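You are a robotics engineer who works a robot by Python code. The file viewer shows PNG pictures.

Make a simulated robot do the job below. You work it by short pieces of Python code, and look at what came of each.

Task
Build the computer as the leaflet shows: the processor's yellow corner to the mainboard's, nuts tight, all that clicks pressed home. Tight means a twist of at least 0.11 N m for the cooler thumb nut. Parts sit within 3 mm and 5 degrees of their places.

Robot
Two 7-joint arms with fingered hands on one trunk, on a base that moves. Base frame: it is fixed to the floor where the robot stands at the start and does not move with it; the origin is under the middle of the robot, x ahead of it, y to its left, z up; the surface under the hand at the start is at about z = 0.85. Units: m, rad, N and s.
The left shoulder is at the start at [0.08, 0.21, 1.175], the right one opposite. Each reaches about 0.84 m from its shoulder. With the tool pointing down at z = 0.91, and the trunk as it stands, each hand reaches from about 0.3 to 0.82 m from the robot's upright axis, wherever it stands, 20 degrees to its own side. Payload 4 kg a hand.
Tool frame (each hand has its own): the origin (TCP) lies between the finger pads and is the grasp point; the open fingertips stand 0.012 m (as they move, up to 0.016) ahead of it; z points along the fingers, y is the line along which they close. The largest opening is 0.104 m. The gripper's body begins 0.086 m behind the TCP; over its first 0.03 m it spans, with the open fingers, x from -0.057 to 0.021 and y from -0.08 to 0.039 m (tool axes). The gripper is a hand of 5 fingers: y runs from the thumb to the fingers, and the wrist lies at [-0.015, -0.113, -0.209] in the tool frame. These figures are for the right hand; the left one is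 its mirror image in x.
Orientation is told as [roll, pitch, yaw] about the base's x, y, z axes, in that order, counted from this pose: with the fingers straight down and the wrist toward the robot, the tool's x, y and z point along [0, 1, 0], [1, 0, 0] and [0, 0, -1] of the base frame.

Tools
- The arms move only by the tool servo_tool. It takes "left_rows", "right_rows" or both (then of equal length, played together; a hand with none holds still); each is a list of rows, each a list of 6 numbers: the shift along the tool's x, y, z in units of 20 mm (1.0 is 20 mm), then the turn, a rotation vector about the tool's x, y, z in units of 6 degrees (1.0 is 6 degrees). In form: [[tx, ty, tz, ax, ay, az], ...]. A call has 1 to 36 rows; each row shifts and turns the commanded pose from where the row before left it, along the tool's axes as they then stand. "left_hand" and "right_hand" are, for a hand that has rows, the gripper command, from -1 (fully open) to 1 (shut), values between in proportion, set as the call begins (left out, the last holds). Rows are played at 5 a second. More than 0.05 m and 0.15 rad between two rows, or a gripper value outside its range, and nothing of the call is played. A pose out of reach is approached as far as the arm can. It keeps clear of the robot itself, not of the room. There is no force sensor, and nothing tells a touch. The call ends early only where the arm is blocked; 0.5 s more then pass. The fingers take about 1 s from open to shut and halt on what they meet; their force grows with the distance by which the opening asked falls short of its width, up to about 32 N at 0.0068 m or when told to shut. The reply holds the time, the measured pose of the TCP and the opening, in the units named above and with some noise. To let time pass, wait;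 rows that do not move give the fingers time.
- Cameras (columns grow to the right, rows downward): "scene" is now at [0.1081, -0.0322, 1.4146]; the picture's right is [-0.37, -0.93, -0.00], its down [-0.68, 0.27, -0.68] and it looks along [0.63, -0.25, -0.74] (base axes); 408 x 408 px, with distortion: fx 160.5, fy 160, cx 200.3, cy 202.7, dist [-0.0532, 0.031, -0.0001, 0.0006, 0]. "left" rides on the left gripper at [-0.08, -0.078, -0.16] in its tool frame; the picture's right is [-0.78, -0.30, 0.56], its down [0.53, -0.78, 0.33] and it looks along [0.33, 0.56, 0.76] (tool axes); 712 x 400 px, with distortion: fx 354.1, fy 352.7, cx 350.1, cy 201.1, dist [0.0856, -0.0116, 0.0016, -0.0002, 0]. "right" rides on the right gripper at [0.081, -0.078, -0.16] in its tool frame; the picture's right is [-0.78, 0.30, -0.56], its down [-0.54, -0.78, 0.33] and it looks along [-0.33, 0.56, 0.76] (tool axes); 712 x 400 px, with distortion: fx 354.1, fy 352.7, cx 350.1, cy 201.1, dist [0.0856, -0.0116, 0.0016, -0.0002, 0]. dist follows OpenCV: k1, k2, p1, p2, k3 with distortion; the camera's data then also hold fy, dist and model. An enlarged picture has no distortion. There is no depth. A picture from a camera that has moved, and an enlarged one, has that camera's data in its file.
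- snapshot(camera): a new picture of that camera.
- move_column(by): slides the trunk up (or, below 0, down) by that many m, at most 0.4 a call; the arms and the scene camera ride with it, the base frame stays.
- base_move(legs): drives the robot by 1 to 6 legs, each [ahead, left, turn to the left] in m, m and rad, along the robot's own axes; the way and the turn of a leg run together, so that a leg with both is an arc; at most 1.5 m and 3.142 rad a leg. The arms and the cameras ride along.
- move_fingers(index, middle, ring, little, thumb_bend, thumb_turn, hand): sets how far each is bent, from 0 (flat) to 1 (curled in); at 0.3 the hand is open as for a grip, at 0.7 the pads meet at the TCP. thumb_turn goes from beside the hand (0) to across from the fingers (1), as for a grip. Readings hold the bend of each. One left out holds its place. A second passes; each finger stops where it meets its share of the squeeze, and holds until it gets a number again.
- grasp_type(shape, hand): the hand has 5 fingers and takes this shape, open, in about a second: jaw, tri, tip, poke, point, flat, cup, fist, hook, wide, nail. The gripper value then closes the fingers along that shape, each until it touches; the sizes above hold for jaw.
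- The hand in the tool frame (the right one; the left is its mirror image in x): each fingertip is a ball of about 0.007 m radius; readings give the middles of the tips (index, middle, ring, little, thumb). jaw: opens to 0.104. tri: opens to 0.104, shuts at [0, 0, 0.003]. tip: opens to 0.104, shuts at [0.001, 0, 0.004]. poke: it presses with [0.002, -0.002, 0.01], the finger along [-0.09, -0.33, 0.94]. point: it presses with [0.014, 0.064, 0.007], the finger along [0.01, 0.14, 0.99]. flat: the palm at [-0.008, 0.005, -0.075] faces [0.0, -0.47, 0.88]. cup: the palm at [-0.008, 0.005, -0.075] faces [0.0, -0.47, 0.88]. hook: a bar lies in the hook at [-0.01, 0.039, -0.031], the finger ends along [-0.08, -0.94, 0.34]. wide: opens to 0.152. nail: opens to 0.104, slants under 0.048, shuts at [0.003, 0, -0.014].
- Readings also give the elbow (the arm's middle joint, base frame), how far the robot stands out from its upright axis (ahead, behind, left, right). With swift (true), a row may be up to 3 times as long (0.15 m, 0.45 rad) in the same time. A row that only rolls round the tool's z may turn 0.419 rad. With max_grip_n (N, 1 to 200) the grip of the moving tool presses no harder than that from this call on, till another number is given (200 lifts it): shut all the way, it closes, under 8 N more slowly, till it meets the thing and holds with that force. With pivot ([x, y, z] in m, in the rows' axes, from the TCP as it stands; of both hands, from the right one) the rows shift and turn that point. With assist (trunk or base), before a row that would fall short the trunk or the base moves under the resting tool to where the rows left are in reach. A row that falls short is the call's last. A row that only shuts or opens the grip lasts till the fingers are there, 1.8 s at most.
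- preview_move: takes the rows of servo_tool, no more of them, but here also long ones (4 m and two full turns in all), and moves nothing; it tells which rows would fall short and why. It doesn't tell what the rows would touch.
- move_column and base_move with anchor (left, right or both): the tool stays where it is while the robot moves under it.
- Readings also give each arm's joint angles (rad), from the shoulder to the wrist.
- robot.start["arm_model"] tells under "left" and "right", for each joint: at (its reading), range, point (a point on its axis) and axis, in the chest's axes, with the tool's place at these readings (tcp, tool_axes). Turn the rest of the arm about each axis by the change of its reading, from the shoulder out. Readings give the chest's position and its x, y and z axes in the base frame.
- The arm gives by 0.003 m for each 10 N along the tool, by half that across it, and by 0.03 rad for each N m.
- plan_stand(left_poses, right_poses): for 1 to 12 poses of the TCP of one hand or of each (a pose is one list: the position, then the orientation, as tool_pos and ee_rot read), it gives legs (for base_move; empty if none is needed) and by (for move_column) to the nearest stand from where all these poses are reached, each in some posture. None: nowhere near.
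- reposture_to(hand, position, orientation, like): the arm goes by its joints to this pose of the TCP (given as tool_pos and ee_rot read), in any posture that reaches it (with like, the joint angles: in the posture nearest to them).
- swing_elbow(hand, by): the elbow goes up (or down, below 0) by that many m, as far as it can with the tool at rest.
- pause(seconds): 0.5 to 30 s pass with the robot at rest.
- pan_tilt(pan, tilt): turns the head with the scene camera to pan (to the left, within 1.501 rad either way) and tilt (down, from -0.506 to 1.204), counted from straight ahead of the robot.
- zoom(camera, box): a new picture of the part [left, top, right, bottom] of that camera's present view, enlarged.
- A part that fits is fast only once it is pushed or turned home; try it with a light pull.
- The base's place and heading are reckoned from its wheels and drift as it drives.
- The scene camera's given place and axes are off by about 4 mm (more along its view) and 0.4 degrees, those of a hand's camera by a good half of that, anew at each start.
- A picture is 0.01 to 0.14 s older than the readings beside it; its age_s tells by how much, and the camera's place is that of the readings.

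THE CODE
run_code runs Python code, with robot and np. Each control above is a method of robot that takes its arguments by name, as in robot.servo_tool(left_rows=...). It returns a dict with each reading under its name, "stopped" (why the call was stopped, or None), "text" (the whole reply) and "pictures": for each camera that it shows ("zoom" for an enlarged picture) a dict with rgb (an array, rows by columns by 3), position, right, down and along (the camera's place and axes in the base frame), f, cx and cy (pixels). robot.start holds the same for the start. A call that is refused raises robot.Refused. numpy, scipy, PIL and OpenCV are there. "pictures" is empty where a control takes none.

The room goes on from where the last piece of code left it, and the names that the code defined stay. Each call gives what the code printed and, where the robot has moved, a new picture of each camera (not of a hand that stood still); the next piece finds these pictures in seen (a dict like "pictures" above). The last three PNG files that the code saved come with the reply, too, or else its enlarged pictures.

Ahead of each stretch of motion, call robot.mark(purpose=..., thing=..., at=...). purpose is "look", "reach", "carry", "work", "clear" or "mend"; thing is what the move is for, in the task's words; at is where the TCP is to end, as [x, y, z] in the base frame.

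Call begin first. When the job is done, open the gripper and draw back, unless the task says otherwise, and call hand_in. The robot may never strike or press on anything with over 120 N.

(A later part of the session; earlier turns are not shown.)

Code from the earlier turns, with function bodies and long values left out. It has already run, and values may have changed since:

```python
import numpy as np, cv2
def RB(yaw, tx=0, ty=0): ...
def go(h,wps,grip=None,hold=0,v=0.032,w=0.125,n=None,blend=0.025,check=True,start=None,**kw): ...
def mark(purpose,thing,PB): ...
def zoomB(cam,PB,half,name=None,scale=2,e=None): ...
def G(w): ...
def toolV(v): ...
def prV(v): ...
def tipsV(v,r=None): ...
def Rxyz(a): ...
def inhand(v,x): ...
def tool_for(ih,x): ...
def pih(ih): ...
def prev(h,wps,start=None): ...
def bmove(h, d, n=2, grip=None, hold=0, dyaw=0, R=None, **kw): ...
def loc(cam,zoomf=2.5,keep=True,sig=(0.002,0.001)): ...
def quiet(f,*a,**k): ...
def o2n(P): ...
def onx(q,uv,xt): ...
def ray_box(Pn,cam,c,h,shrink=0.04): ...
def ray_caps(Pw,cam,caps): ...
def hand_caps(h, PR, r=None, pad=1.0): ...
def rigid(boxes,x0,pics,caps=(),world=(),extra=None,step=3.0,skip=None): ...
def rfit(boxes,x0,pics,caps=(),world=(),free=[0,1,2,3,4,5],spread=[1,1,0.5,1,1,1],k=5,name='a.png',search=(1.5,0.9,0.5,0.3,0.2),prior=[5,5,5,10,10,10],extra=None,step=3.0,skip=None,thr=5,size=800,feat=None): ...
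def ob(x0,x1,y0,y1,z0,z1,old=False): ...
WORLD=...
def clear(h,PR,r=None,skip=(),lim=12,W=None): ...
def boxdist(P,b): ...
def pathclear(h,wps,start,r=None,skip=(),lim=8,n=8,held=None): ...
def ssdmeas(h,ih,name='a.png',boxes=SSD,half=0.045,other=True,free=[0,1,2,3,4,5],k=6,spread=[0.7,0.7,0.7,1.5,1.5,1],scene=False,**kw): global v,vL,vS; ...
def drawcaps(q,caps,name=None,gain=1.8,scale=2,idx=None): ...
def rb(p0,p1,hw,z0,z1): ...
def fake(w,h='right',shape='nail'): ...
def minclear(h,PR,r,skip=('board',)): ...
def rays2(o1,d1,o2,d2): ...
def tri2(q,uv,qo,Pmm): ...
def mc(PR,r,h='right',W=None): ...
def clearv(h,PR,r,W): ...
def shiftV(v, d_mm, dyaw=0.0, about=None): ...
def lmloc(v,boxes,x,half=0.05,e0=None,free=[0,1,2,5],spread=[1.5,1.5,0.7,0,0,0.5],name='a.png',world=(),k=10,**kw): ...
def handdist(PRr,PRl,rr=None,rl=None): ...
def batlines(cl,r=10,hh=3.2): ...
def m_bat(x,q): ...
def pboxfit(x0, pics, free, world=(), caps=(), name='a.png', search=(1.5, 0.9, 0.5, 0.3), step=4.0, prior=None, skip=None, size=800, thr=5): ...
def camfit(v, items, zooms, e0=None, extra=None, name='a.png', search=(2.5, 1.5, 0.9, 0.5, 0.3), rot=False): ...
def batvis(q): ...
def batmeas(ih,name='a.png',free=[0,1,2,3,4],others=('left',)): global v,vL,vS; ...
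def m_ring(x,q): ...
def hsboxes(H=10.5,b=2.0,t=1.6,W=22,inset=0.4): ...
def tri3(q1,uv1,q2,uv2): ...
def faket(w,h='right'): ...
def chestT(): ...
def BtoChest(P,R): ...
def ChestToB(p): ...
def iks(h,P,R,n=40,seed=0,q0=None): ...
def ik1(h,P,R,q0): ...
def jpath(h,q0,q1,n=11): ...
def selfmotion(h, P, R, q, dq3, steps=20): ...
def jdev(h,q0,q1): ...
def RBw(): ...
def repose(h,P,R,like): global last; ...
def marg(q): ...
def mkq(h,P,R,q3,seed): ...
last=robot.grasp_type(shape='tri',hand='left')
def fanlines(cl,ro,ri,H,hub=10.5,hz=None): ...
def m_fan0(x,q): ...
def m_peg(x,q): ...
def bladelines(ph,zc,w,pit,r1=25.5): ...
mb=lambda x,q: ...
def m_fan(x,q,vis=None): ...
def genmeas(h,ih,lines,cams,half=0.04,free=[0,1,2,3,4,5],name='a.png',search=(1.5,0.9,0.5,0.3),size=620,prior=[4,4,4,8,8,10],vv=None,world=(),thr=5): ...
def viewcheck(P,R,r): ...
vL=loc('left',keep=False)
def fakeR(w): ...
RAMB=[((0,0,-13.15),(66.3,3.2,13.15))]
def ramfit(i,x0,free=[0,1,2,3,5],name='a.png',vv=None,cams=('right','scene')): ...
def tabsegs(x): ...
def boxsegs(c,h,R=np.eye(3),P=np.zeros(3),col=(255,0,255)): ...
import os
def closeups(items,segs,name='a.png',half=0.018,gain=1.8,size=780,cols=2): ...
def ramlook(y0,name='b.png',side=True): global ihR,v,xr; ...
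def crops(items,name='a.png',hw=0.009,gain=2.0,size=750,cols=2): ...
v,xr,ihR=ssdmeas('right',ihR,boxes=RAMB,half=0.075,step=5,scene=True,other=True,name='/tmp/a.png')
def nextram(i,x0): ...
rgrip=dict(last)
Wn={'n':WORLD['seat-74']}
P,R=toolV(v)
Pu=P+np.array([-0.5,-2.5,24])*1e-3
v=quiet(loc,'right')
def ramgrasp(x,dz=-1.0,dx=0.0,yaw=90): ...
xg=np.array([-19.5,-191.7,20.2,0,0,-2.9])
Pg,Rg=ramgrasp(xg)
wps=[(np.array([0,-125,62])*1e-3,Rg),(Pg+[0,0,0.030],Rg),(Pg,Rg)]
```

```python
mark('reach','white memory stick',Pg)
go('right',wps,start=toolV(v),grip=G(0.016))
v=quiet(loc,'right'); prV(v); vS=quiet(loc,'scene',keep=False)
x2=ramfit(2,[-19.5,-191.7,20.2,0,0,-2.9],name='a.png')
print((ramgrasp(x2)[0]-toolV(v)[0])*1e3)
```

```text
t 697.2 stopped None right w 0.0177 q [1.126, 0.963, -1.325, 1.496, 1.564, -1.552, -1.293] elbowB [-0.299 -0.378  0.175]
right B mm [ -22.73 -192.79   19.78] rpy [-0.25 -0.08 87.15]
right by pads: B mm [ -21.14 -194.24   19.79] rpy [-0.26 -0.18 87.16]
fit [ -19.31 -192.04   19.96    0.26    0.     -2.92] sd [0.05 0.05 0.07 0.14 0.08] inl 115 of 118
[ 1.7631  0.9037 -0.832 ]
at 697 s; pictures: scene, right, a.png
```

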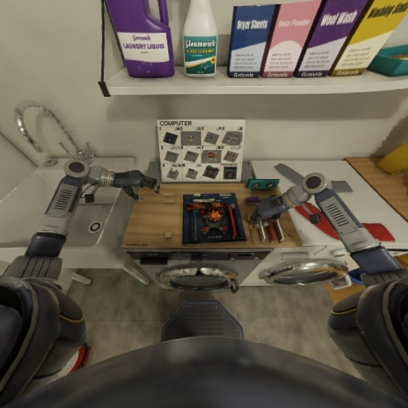

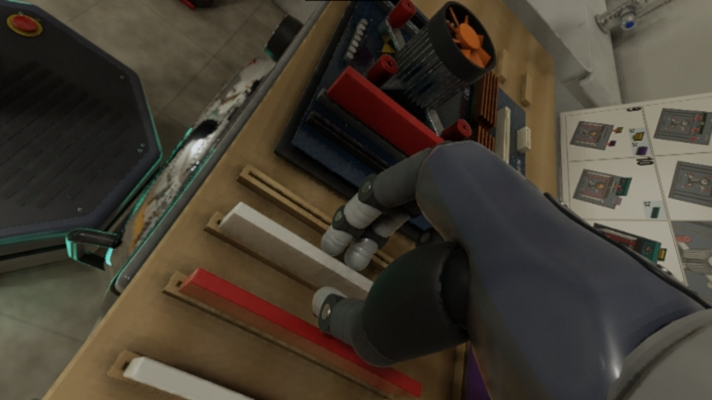

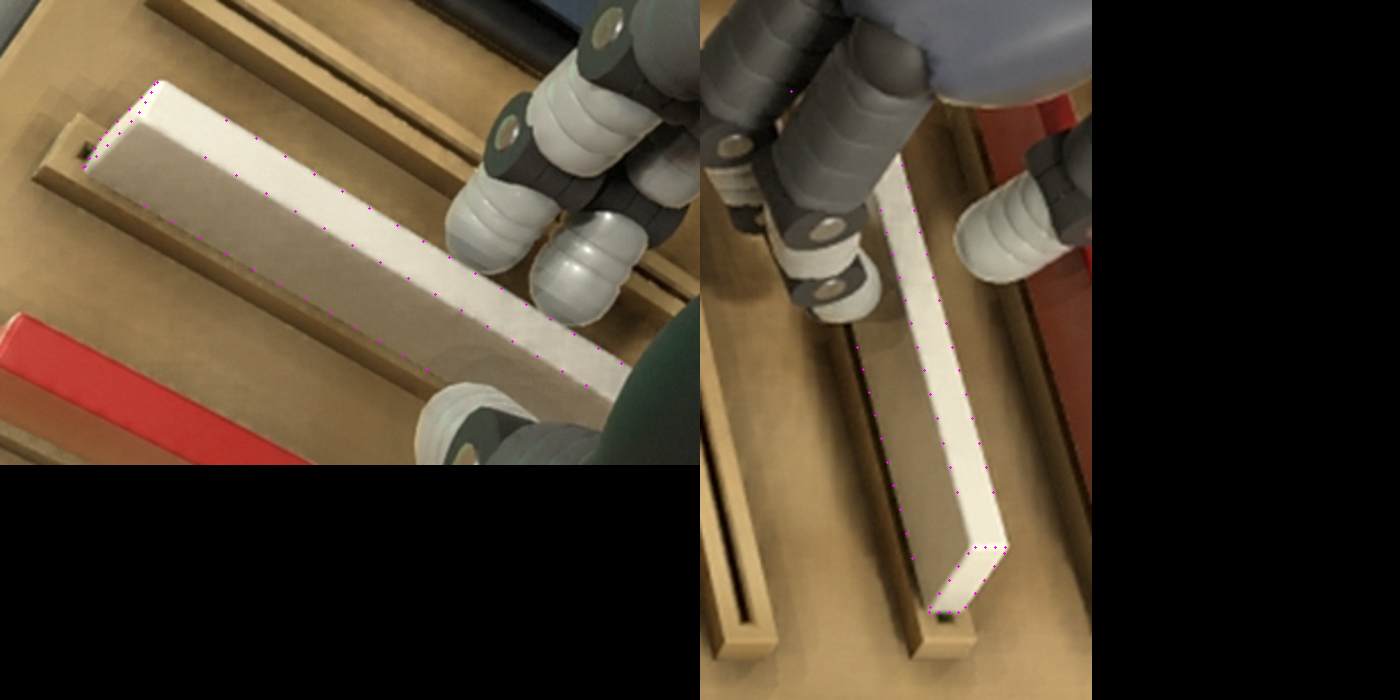

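```python
Pg,Rg=ramgrasp(x2)
mark('reach','white memory stick',Pg)
go('right',[(Pg,Rg)],start=toolV(v),n=1,hold=2,grip=1,max_grip_n=14)
v=quiet(loc,'right'); prV(v)
x2=ramfit(2,x2,free=[0,1,2,3,4,5],name='a.png'); ihR=inhand(v,x2); pih(ihR); print(last['right_fingertips'])
```

```text
t 698.3 stopped None right w 0.0045 q [1.117, 0.965, -1.323, 1.491, 1.562, -1.548, -1.292] elbowB [-0.3   -0.376  0.172]
right B mm [ -20.   -191.07   18.65] rpy [-0.25 -0.06 87.24]
right by pads: B mm [ -19.05 -192.35   20.19] rpy [-0.23 -0.03 87.13]
fit [ -19.43 -193.96   19.67    3.47    0.03   -3.03] sd [0.06 0.06 0.12 0.13 0.18 0.09] inl 103 of 106
in hand mm [ 0.3  -1.64  0.52] rot [  3.44   0.26 -90.17]
[[0.009, 0.0083, 0.0044], [-0.009, 0.0081, 0.0044], [-0.0248, -0.0067, -0.0558], [-0.036, -0.0083, -0.0618], [0.0001, -0.0107, 0.003]]
at 698 s; pictures: scene, right, a.png
```

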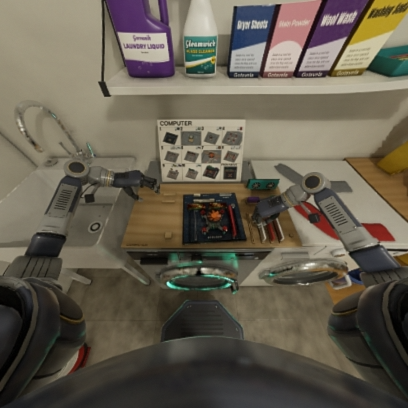

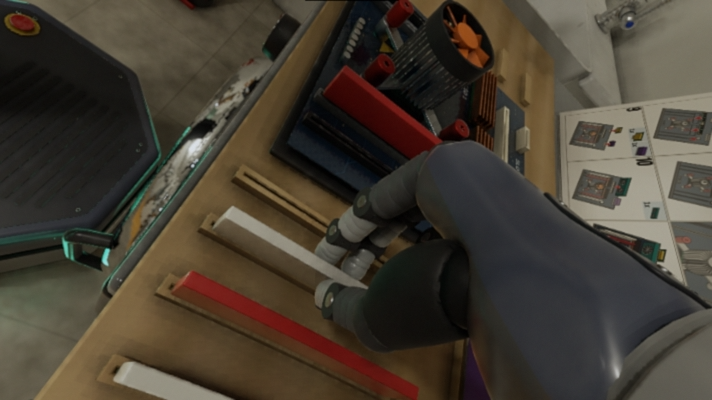

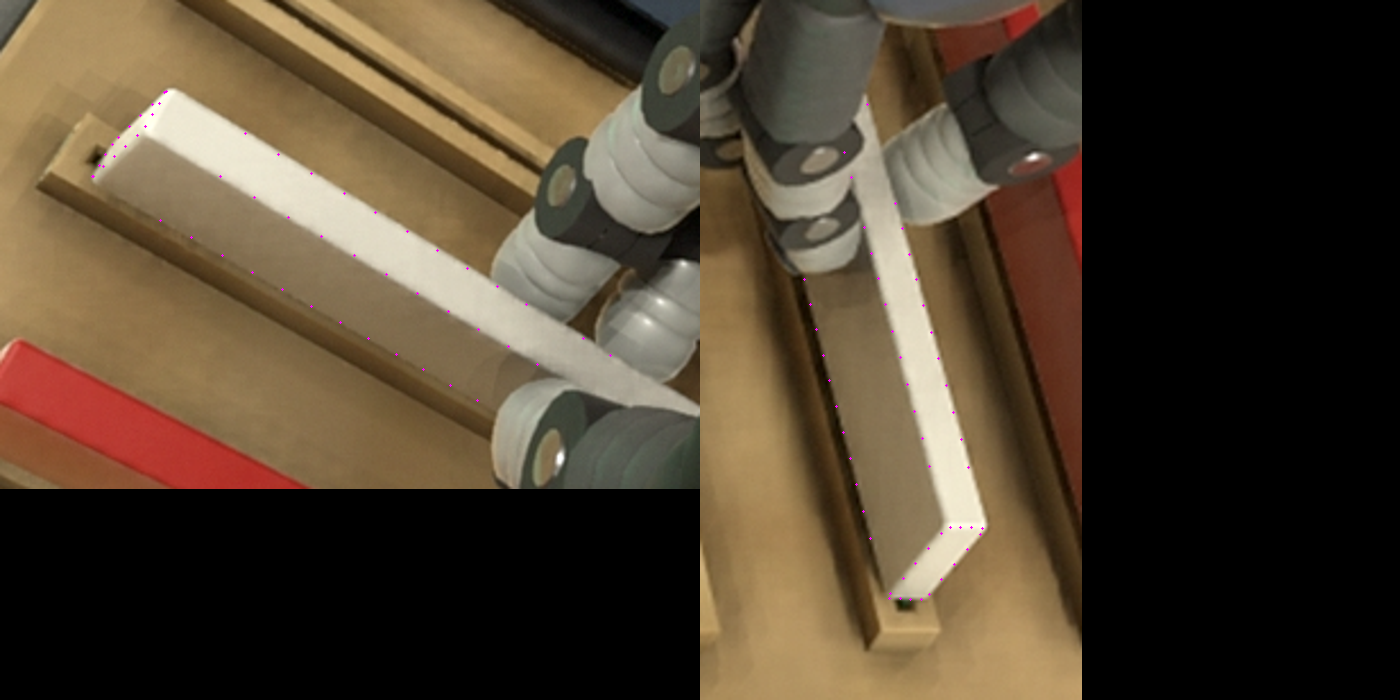

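```python
v=quiet(loc,'right'); prV(v)
crops((('right',v,(-19.4,-194,17)),('scene',vS,(-19.4,-194,17))),hw=0.022,gain=1.5)
print(tipsV(v)*1e3 if np.abs(tipsV(v)).max()<2 else tipsV(v))
r=robot.snapshot(camera='right'); print(last['right_bend'],last['right_gripper_width'])
```

```text
right by pads: B mm [ -19.04 -192.33   20.18] rpy [-0.23 -0.03 87.13]
[[ -27.5989 -183.5922   15.7468]
 [  -9.6316 -184.6925   15.8187]
 [   5.1661 -200.2841   76.0736]
 [  16.2478 -202.4444   82.1175]
 [ -19.6663 -203.0141   17.1724]]
[0.68, 0.69, 0.95, 0.96, 0.67, 1.0] 0.0045
at 698 s; pictures: a.png
```

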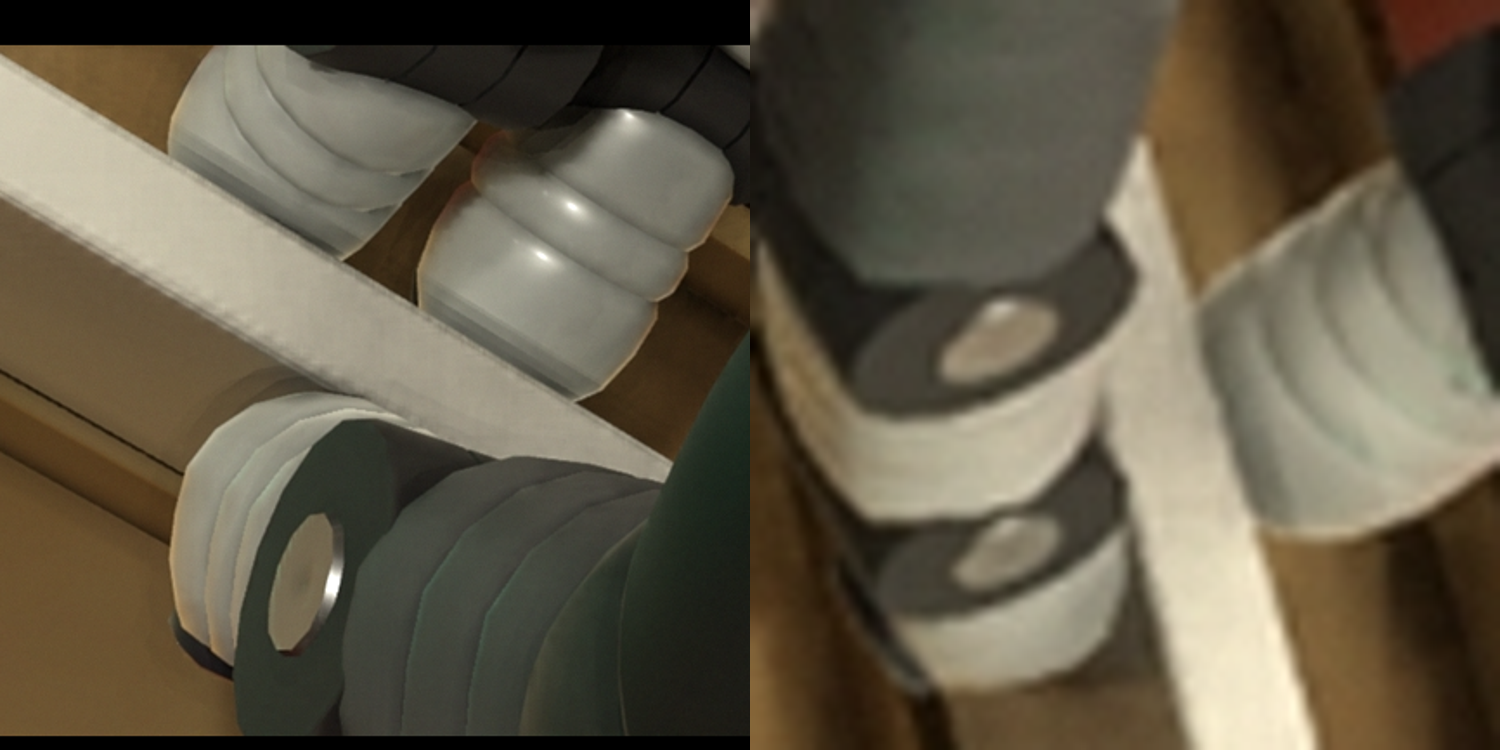

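```python
P,R=toolV(v)
Pu=P+np.array([0,0.5,31])*1e-3
mark('carry','white memory stick',Pu)
go('right',[(Pu,R)],start=toolV(v),n=5)
print(last['right_fingertips'])
v,xr,ihR=ssdmeas('right',inhand(v,x2) if False else (np.array([0.0003,0.0005,0.0]),ihR[1]@Rxyz([-3.5,0,0])),boxes=RAMB,half=0.075,step=5,scene=True,other=False,spread=[0.7,1.2,1,3,2,1],k=10)
```

```text
t 699.7 stopped None right w 0.0035 q [1.093, 1.016, -1.271, 1.513, 1.604, -1.597, -1.229] elbowB [-0.29  -0.383  0.187]
right B mm [ -20.46 -190.39   50.08] rpy [ 0.25  0.14 87.19]
[[0.0082, 0.0067, 0.0044], [-0.0075, 0.0082, 0.0039], [-0.0252, -0.0061, -0.0646], [-0.0372, -0.0061, -0.0706], [-0.0001, -0.0105, 0.0026]]
right by pads: B mm [ -17.48 -192.2    49.54] rpy [ 0.21 -0.05 87.15]
pred [ -17.76 -191.68   49.54   -0.01    0.47   -3.01]
fit [ -18.53 -193.56   50.9     8.41   -0.05   -1.99] sd [0.11 0.08 0.16 0.31 0.24 0.12] inl 70 of 110
in hand mm [ 0.98 -1.41 -1.36] rot [  8.35  -0.26 -89.14]
at 700 s; pictures: scene, right, a.png
```

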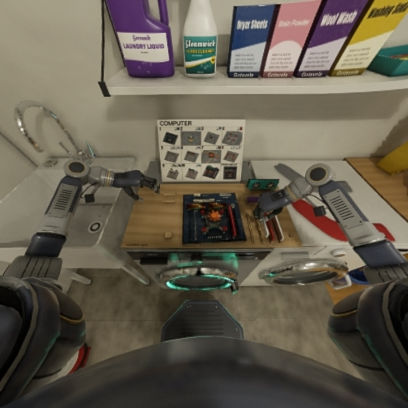

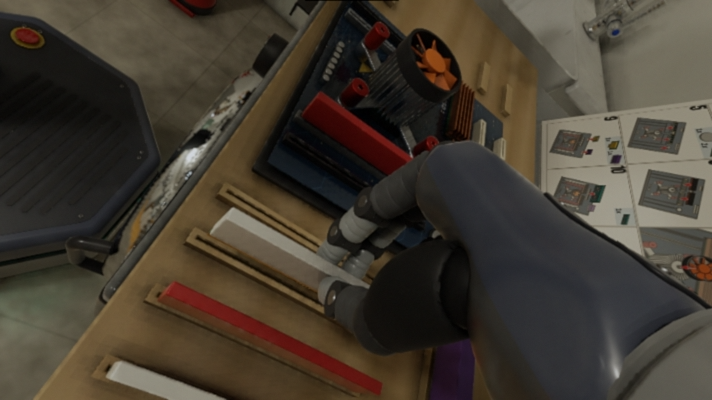

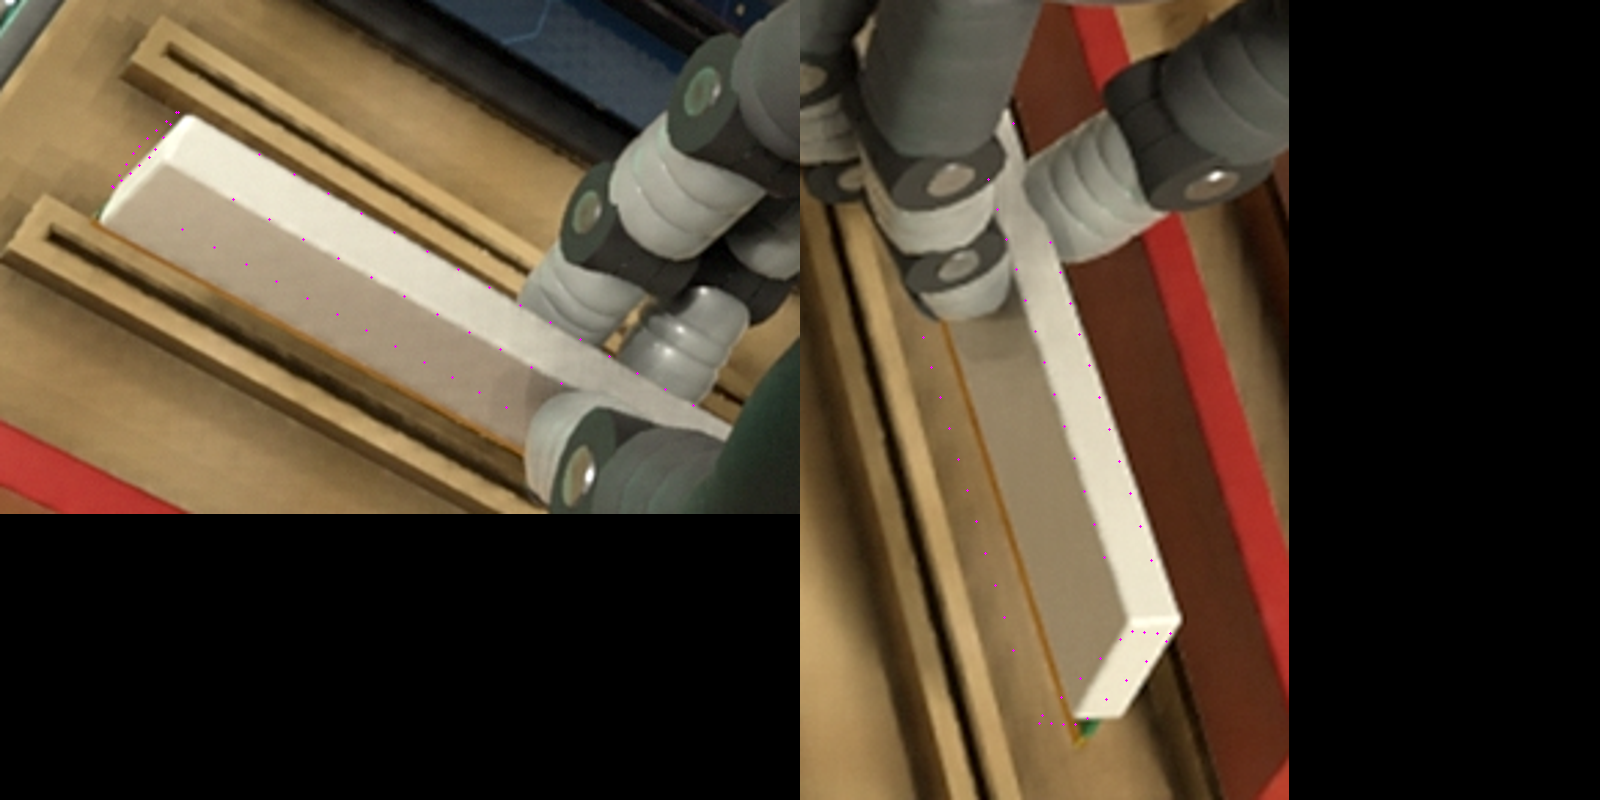

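```python
caps=hand_caps('right',toolV(v))
xr=rfit(RAMB,np.array([-17.3,-193.3,50,-3,0,-2.2]),ssdmeas.pics,caps,[],spread=[0.8,0.8,1,2,1,0.6],k=16,step=5,name='a.png')
ihR=inhand(v,xr); pih(ihR)
```

```text
fit [ -17.7  -193.43   50.72   -1.52    0.72   -1.39] sd [0.06 0.07 0.12 0.16 0.18 0.11] inl 99 of 106
in hand mm [ 0.16 -1.24 -1.18] rot [ -1.58   0.5  -88.54]
at 700 s; pictures: a.png
```

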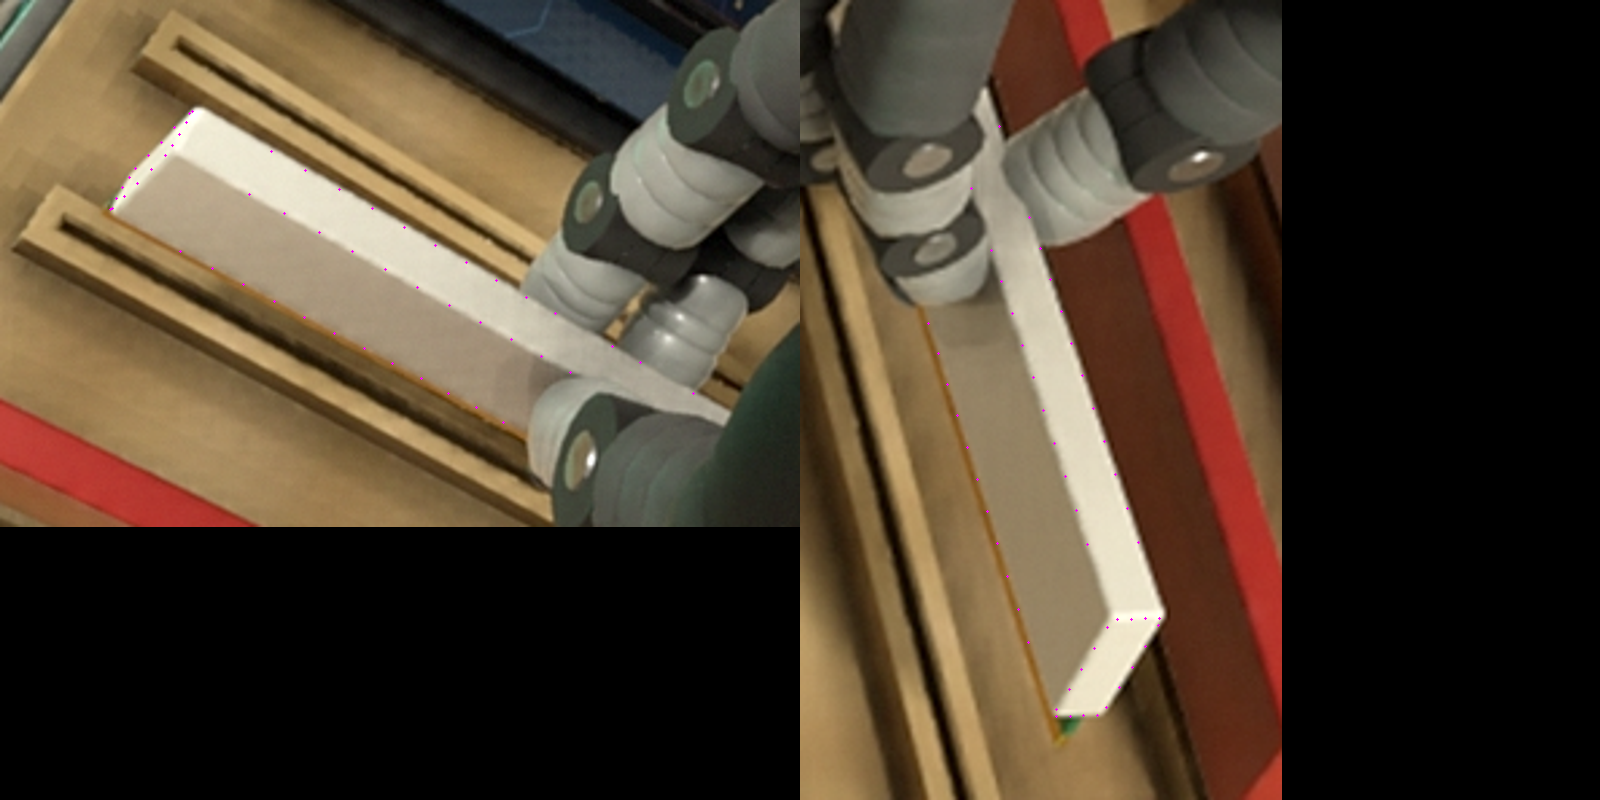

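```python
WORLD.pop('ram2',None)
Y0=-97.9
Pt,Rt=tool_for(ihR,[0,Y0,46.0,0,0,0]); Pm,Rm=tool_for(ihR,[-1.5,Y0-7,51.0,0,0,0])
wps=[(Pm,Rm),(Pt,Rt)]
pathclear('right',wps,toolV(v),held=(ihR,RAMB))
mark('carry','white memory stick',Pt)
go('right',wps,start=toolV(v))
ramlook(Y0)
```

```text
(5.3, 'seat-74:mid_tip', [0.0, -97.0, 45.0])
t 701.1 stopped None right w 0.0035 q [0.888, 0.993, -1.302, 1.545, 1.553, -1.443, -1.065] elbowB [-0.247 -0.355  0.177]
right B mm [ -0.78 -94.32  45.11] rpy [-0.43 -1.38 88.39]
right by pads: B mm [  1.31 -96.23  44.25] rpy [-0.45 -1.42 88.39]
pred [  1.11 -97.49  45.4   -0.17   0.02  -0.15]
fit [  1.1  -97.41  45.56  -0.71   0.33  -0.21] sd [0.05 0.06 0.05 0.3  0.08 0.09] inl 142 of 161
in hand mm [ 0.17 -1.15 -1.34] rot [ -2.11   0.81 -88.61]
ends 45.94159870547157 45.18266577457029
at 701 s; pictures: scene, right, b.png
```

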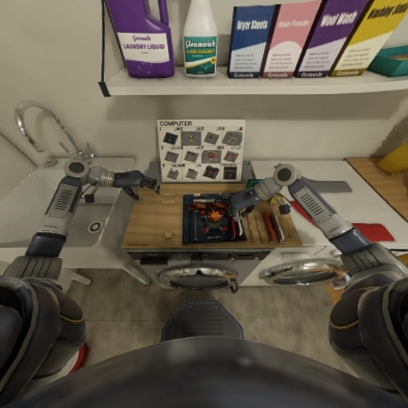

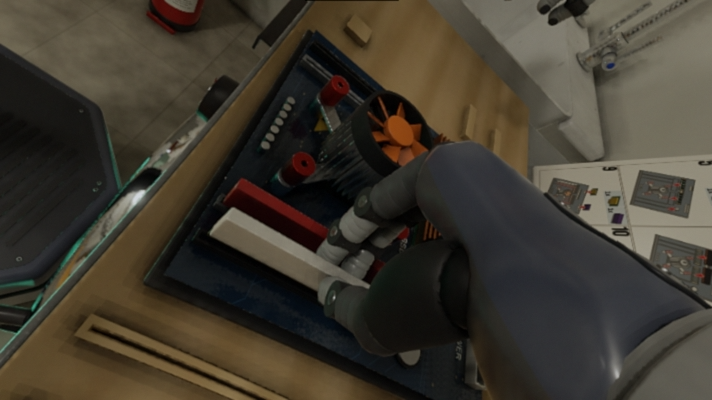

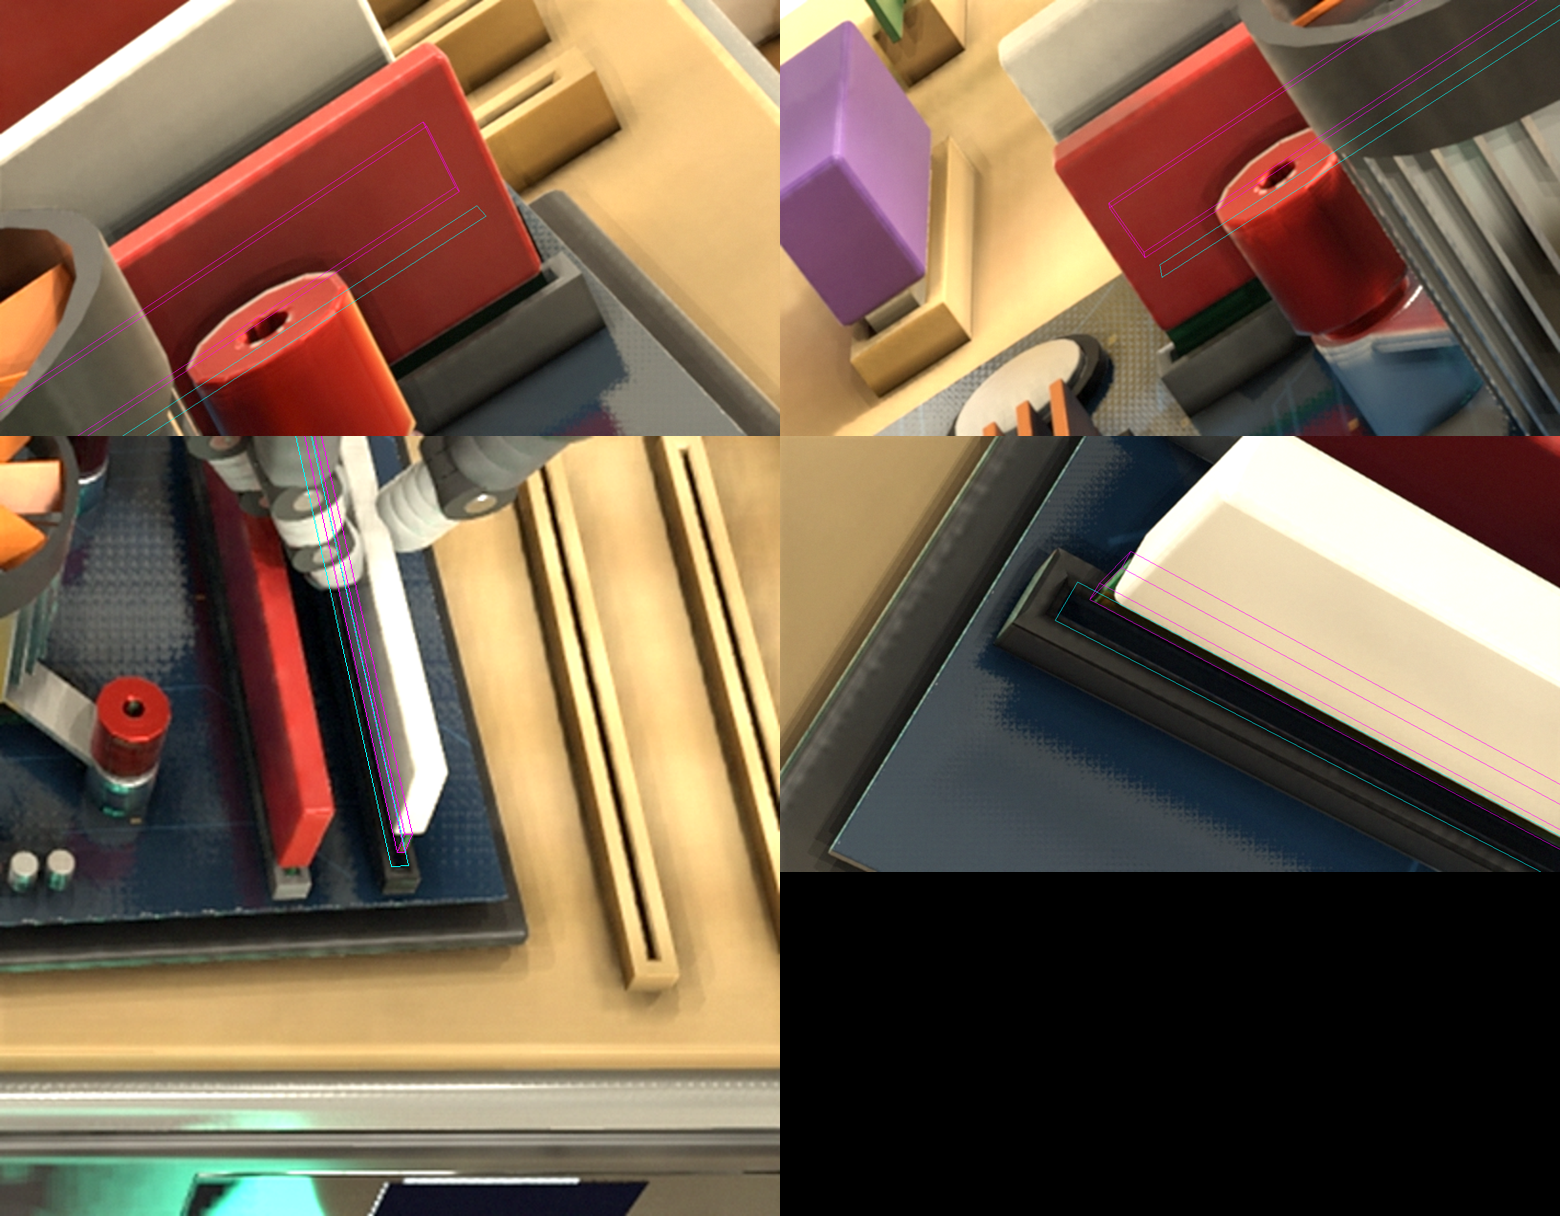

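```python
def seatfit(x0,name='a.png',cams=('right','left','scene'),world=(),k=10,spread=[0.5,0.5,1.5,1.5,1.0,0.2]):
    VV={'right':v,'scene':vS,'left':vL}
    pics=[zoomB(c,np.array(x0[:3])*1e-3-[0,0,0.012],0.075,None,2,e=VV[c]['e']) for c in cams]
    caps=hand_caps('right',toolV(v))+hand_caps('left',toolV(vL))
    wl=[(b[0],b[1]*([0.85,0.85,1] if len(b)>3 else 1)) for k_,b in WORLD.items() if k_!='board' and not (k_.startswith('seat') and abs(b[0][1]-x0[1])<5)]+list(world)
    x=rfit(RAMB,np.array(x0,float),pics,caps,wl,spread=spread,k=k,name=name,step=5,size=700)
    print('ends',x[2]+66.5*np.sin(np.radians(x[4])),x[2]-66.5*np.sin(np.radians(x[4])))
    return x
xs=seatfit([-0.4,-73.9,36.5,0,-0.7,-0.18],world=[(xr[:3]-[0,0,13],np.array([66,3.2,13]))])
```

```text
fit [ -0.94 -75.2   36.91   2.64  -0.92  -0.23] sd [0.05 0.08 0.06 0.18 0.07 0.09] inl 137 of 152
ends 35.83915328087511 37.979469912036606
at 701 s; pictures: a.png
```

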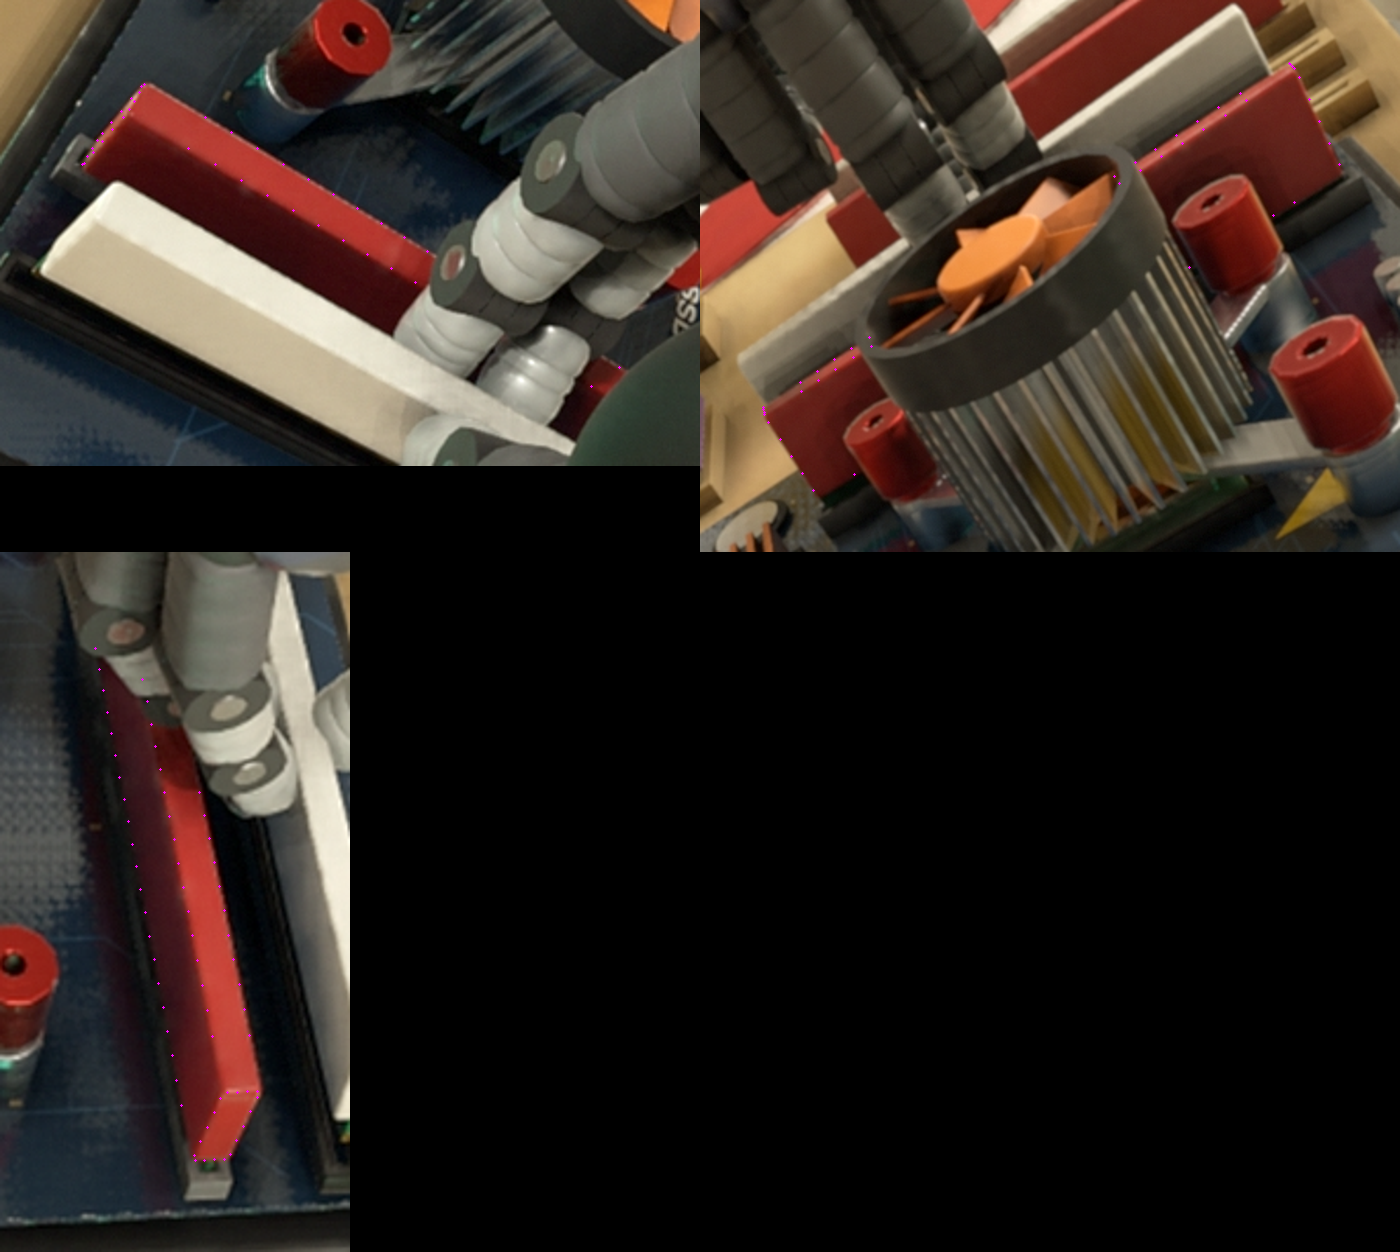

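```python
WORLD['seat-74']=[np.array([-0.4,-74.6,22.5]),np.array([66.4,4.0,15.5]),0.0]
Y0=97.7
wps=[tool_for(ihR,[0,y,z,0,0,0]) for y,z in ((-95,88),(-52,118),(55,118),(Y0-2,88),(Y0,46.0))]
pathclear('right',wps,toolV(v),held=(ihR,RAMB),lim=15)
print(prev('right',wps,toolV(v)))
print(handdist(wps[-1],toolV(vL)),handdist(wps[-2],toolV(vL)))
print(clear('right',tool_for(ihR,[0,Y0,33,0,0,0])))
# slot positions on the left side from the left camera
for y0 in (73.9,97.9):
    q=zoomB('left',np.array([0,y0,4])*1e-3,0.075,None,2,e=vL['e']); q2=zoomB('scene',np.array([0,y0,4])*1e-3,0.075,None,2,e=vS['e'])
    print(pboxfit([0,y0,7,0,139,7.5,7],[q,q2],free=[0,1,2,3,4,5],name='a.png' if y0<80 else 'b.png'))
```

```text
(1.9, 'seat-74:mid_tip', [1.0, -96.0, 44.0])
    (np.float64(11.8), 'held:rs-98', [1.0, -96.0, 44.0])
    (np.float64(14.6), 'held:seat-74', [1.0, -95.0, 62.0])
    (np.float64(12.6), 'held:rs98', [0.0, 99.0, 45.0])
    (np.float64(13.5), 'held:hs1', [0.0, 99.0, 45.0])
every row is in reach
(np.float64(85.2), 19, 0) (np.float64(90.8), 11, 0)
[]
fit [ -0.04  73.86   7.02  -0.02 139.21   7.46   7.  ] sd [0.06 0.03 0.06 0.03 0.11 0.05] n 159 inl 157
[ -0.0422  73.8576   7.0208  -0.021  139.2119   7.4577   7.    ]
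fit [  0.04  97.58   7.11  -0.09 139.12   7.25   7.  ] sd [0.06 0.05 0.07 0.07 0.13 0.09] n 121 inl 109
[  0.0386  97.5824   7.1123  -0.087  139.1192   7.2493   7.    ]
at 701 s; pictures: scene, a.png, b.png
```

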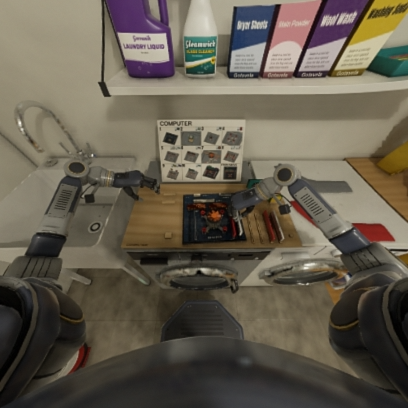

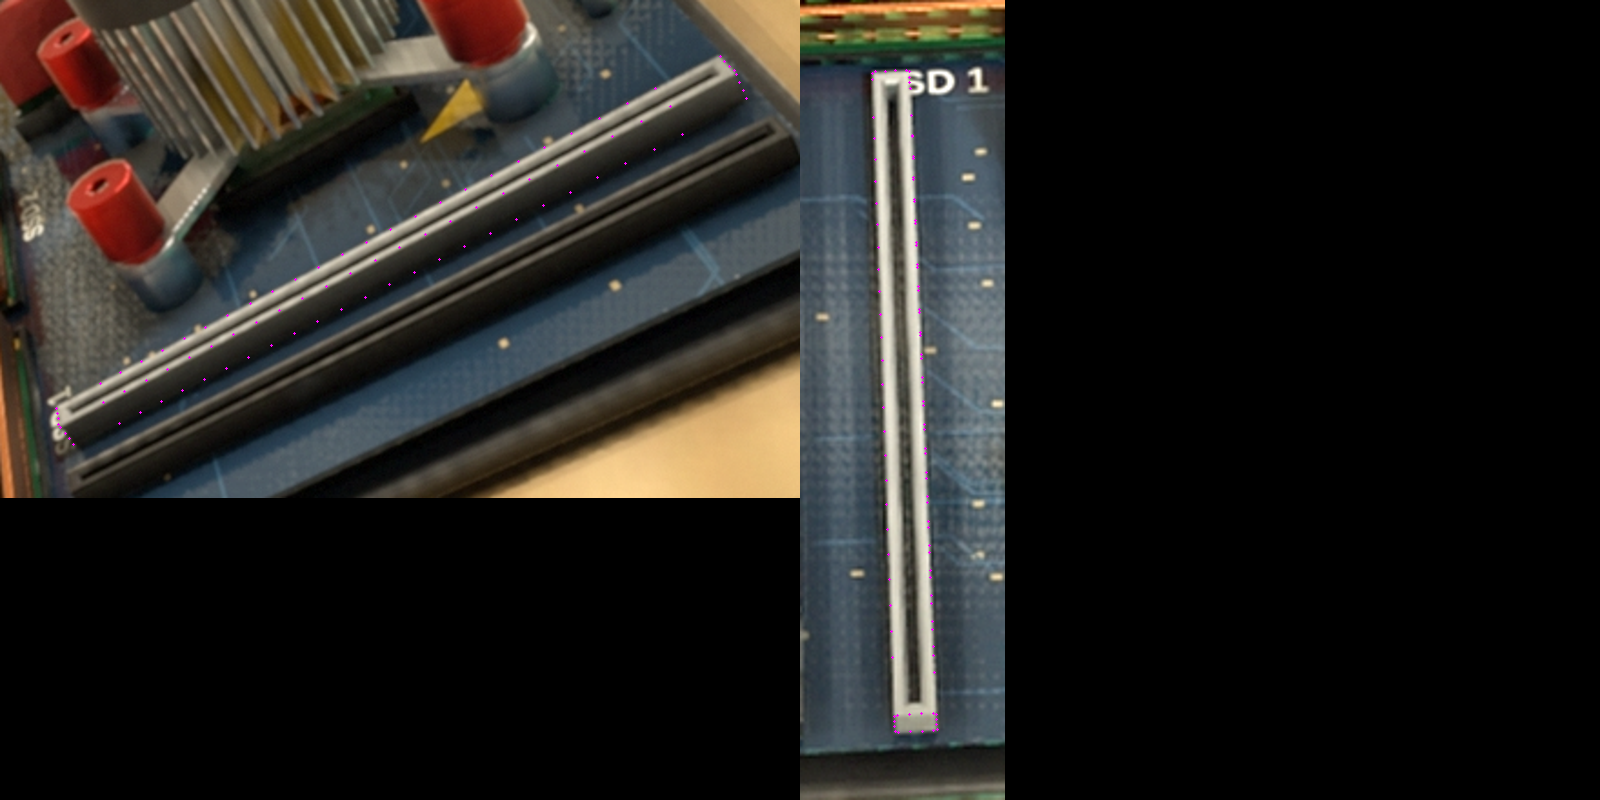

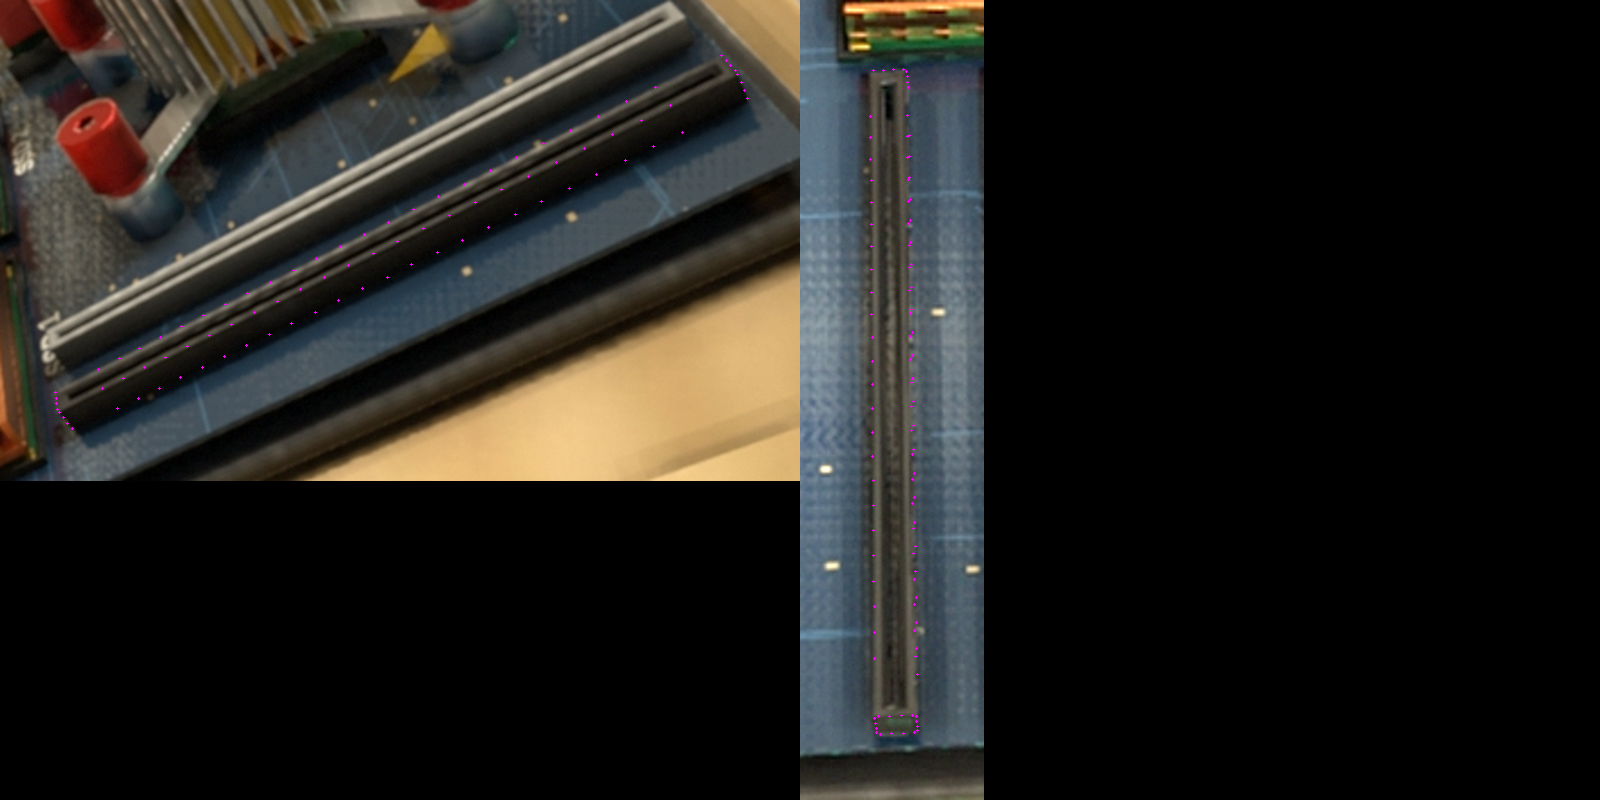

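```python
mark('carry','white memory stick',wps[-1][0])
go('right',wps,start=toolV(v))
Y0=97.75
ramlook(Y0)
```

```text
t 704.1 stopped None right w 0.0042 q [0.382, 1.03, -1.321, 1.506, 1.388, -1.176, -0.653] elbowB [-0.155 -0.269  0.187]
right B mm [-2.92 99.91 46.23] rpy [-1.12 -2.22 88.77]
right by pads: B mm [-1.69 98.93 45.26] rpy [-1.13 -2.17 88.74]
pred [-1.91 97.73 46.55  0.02 -0.37  0.12]
fit [-2.06 97.27 47.02 -0.18 -0.94 -0.62] sd [0.05 0.05 0.06 0.13 0.09 0.07] inl 160 of 203
in hand mm [ 0.29 -1.59 -1.83] rot [ -2.34   0.22 -89.33]
ends 45.93212833878129 48.109817971111134
at 704 s; pictures: scene, right, b.png
```

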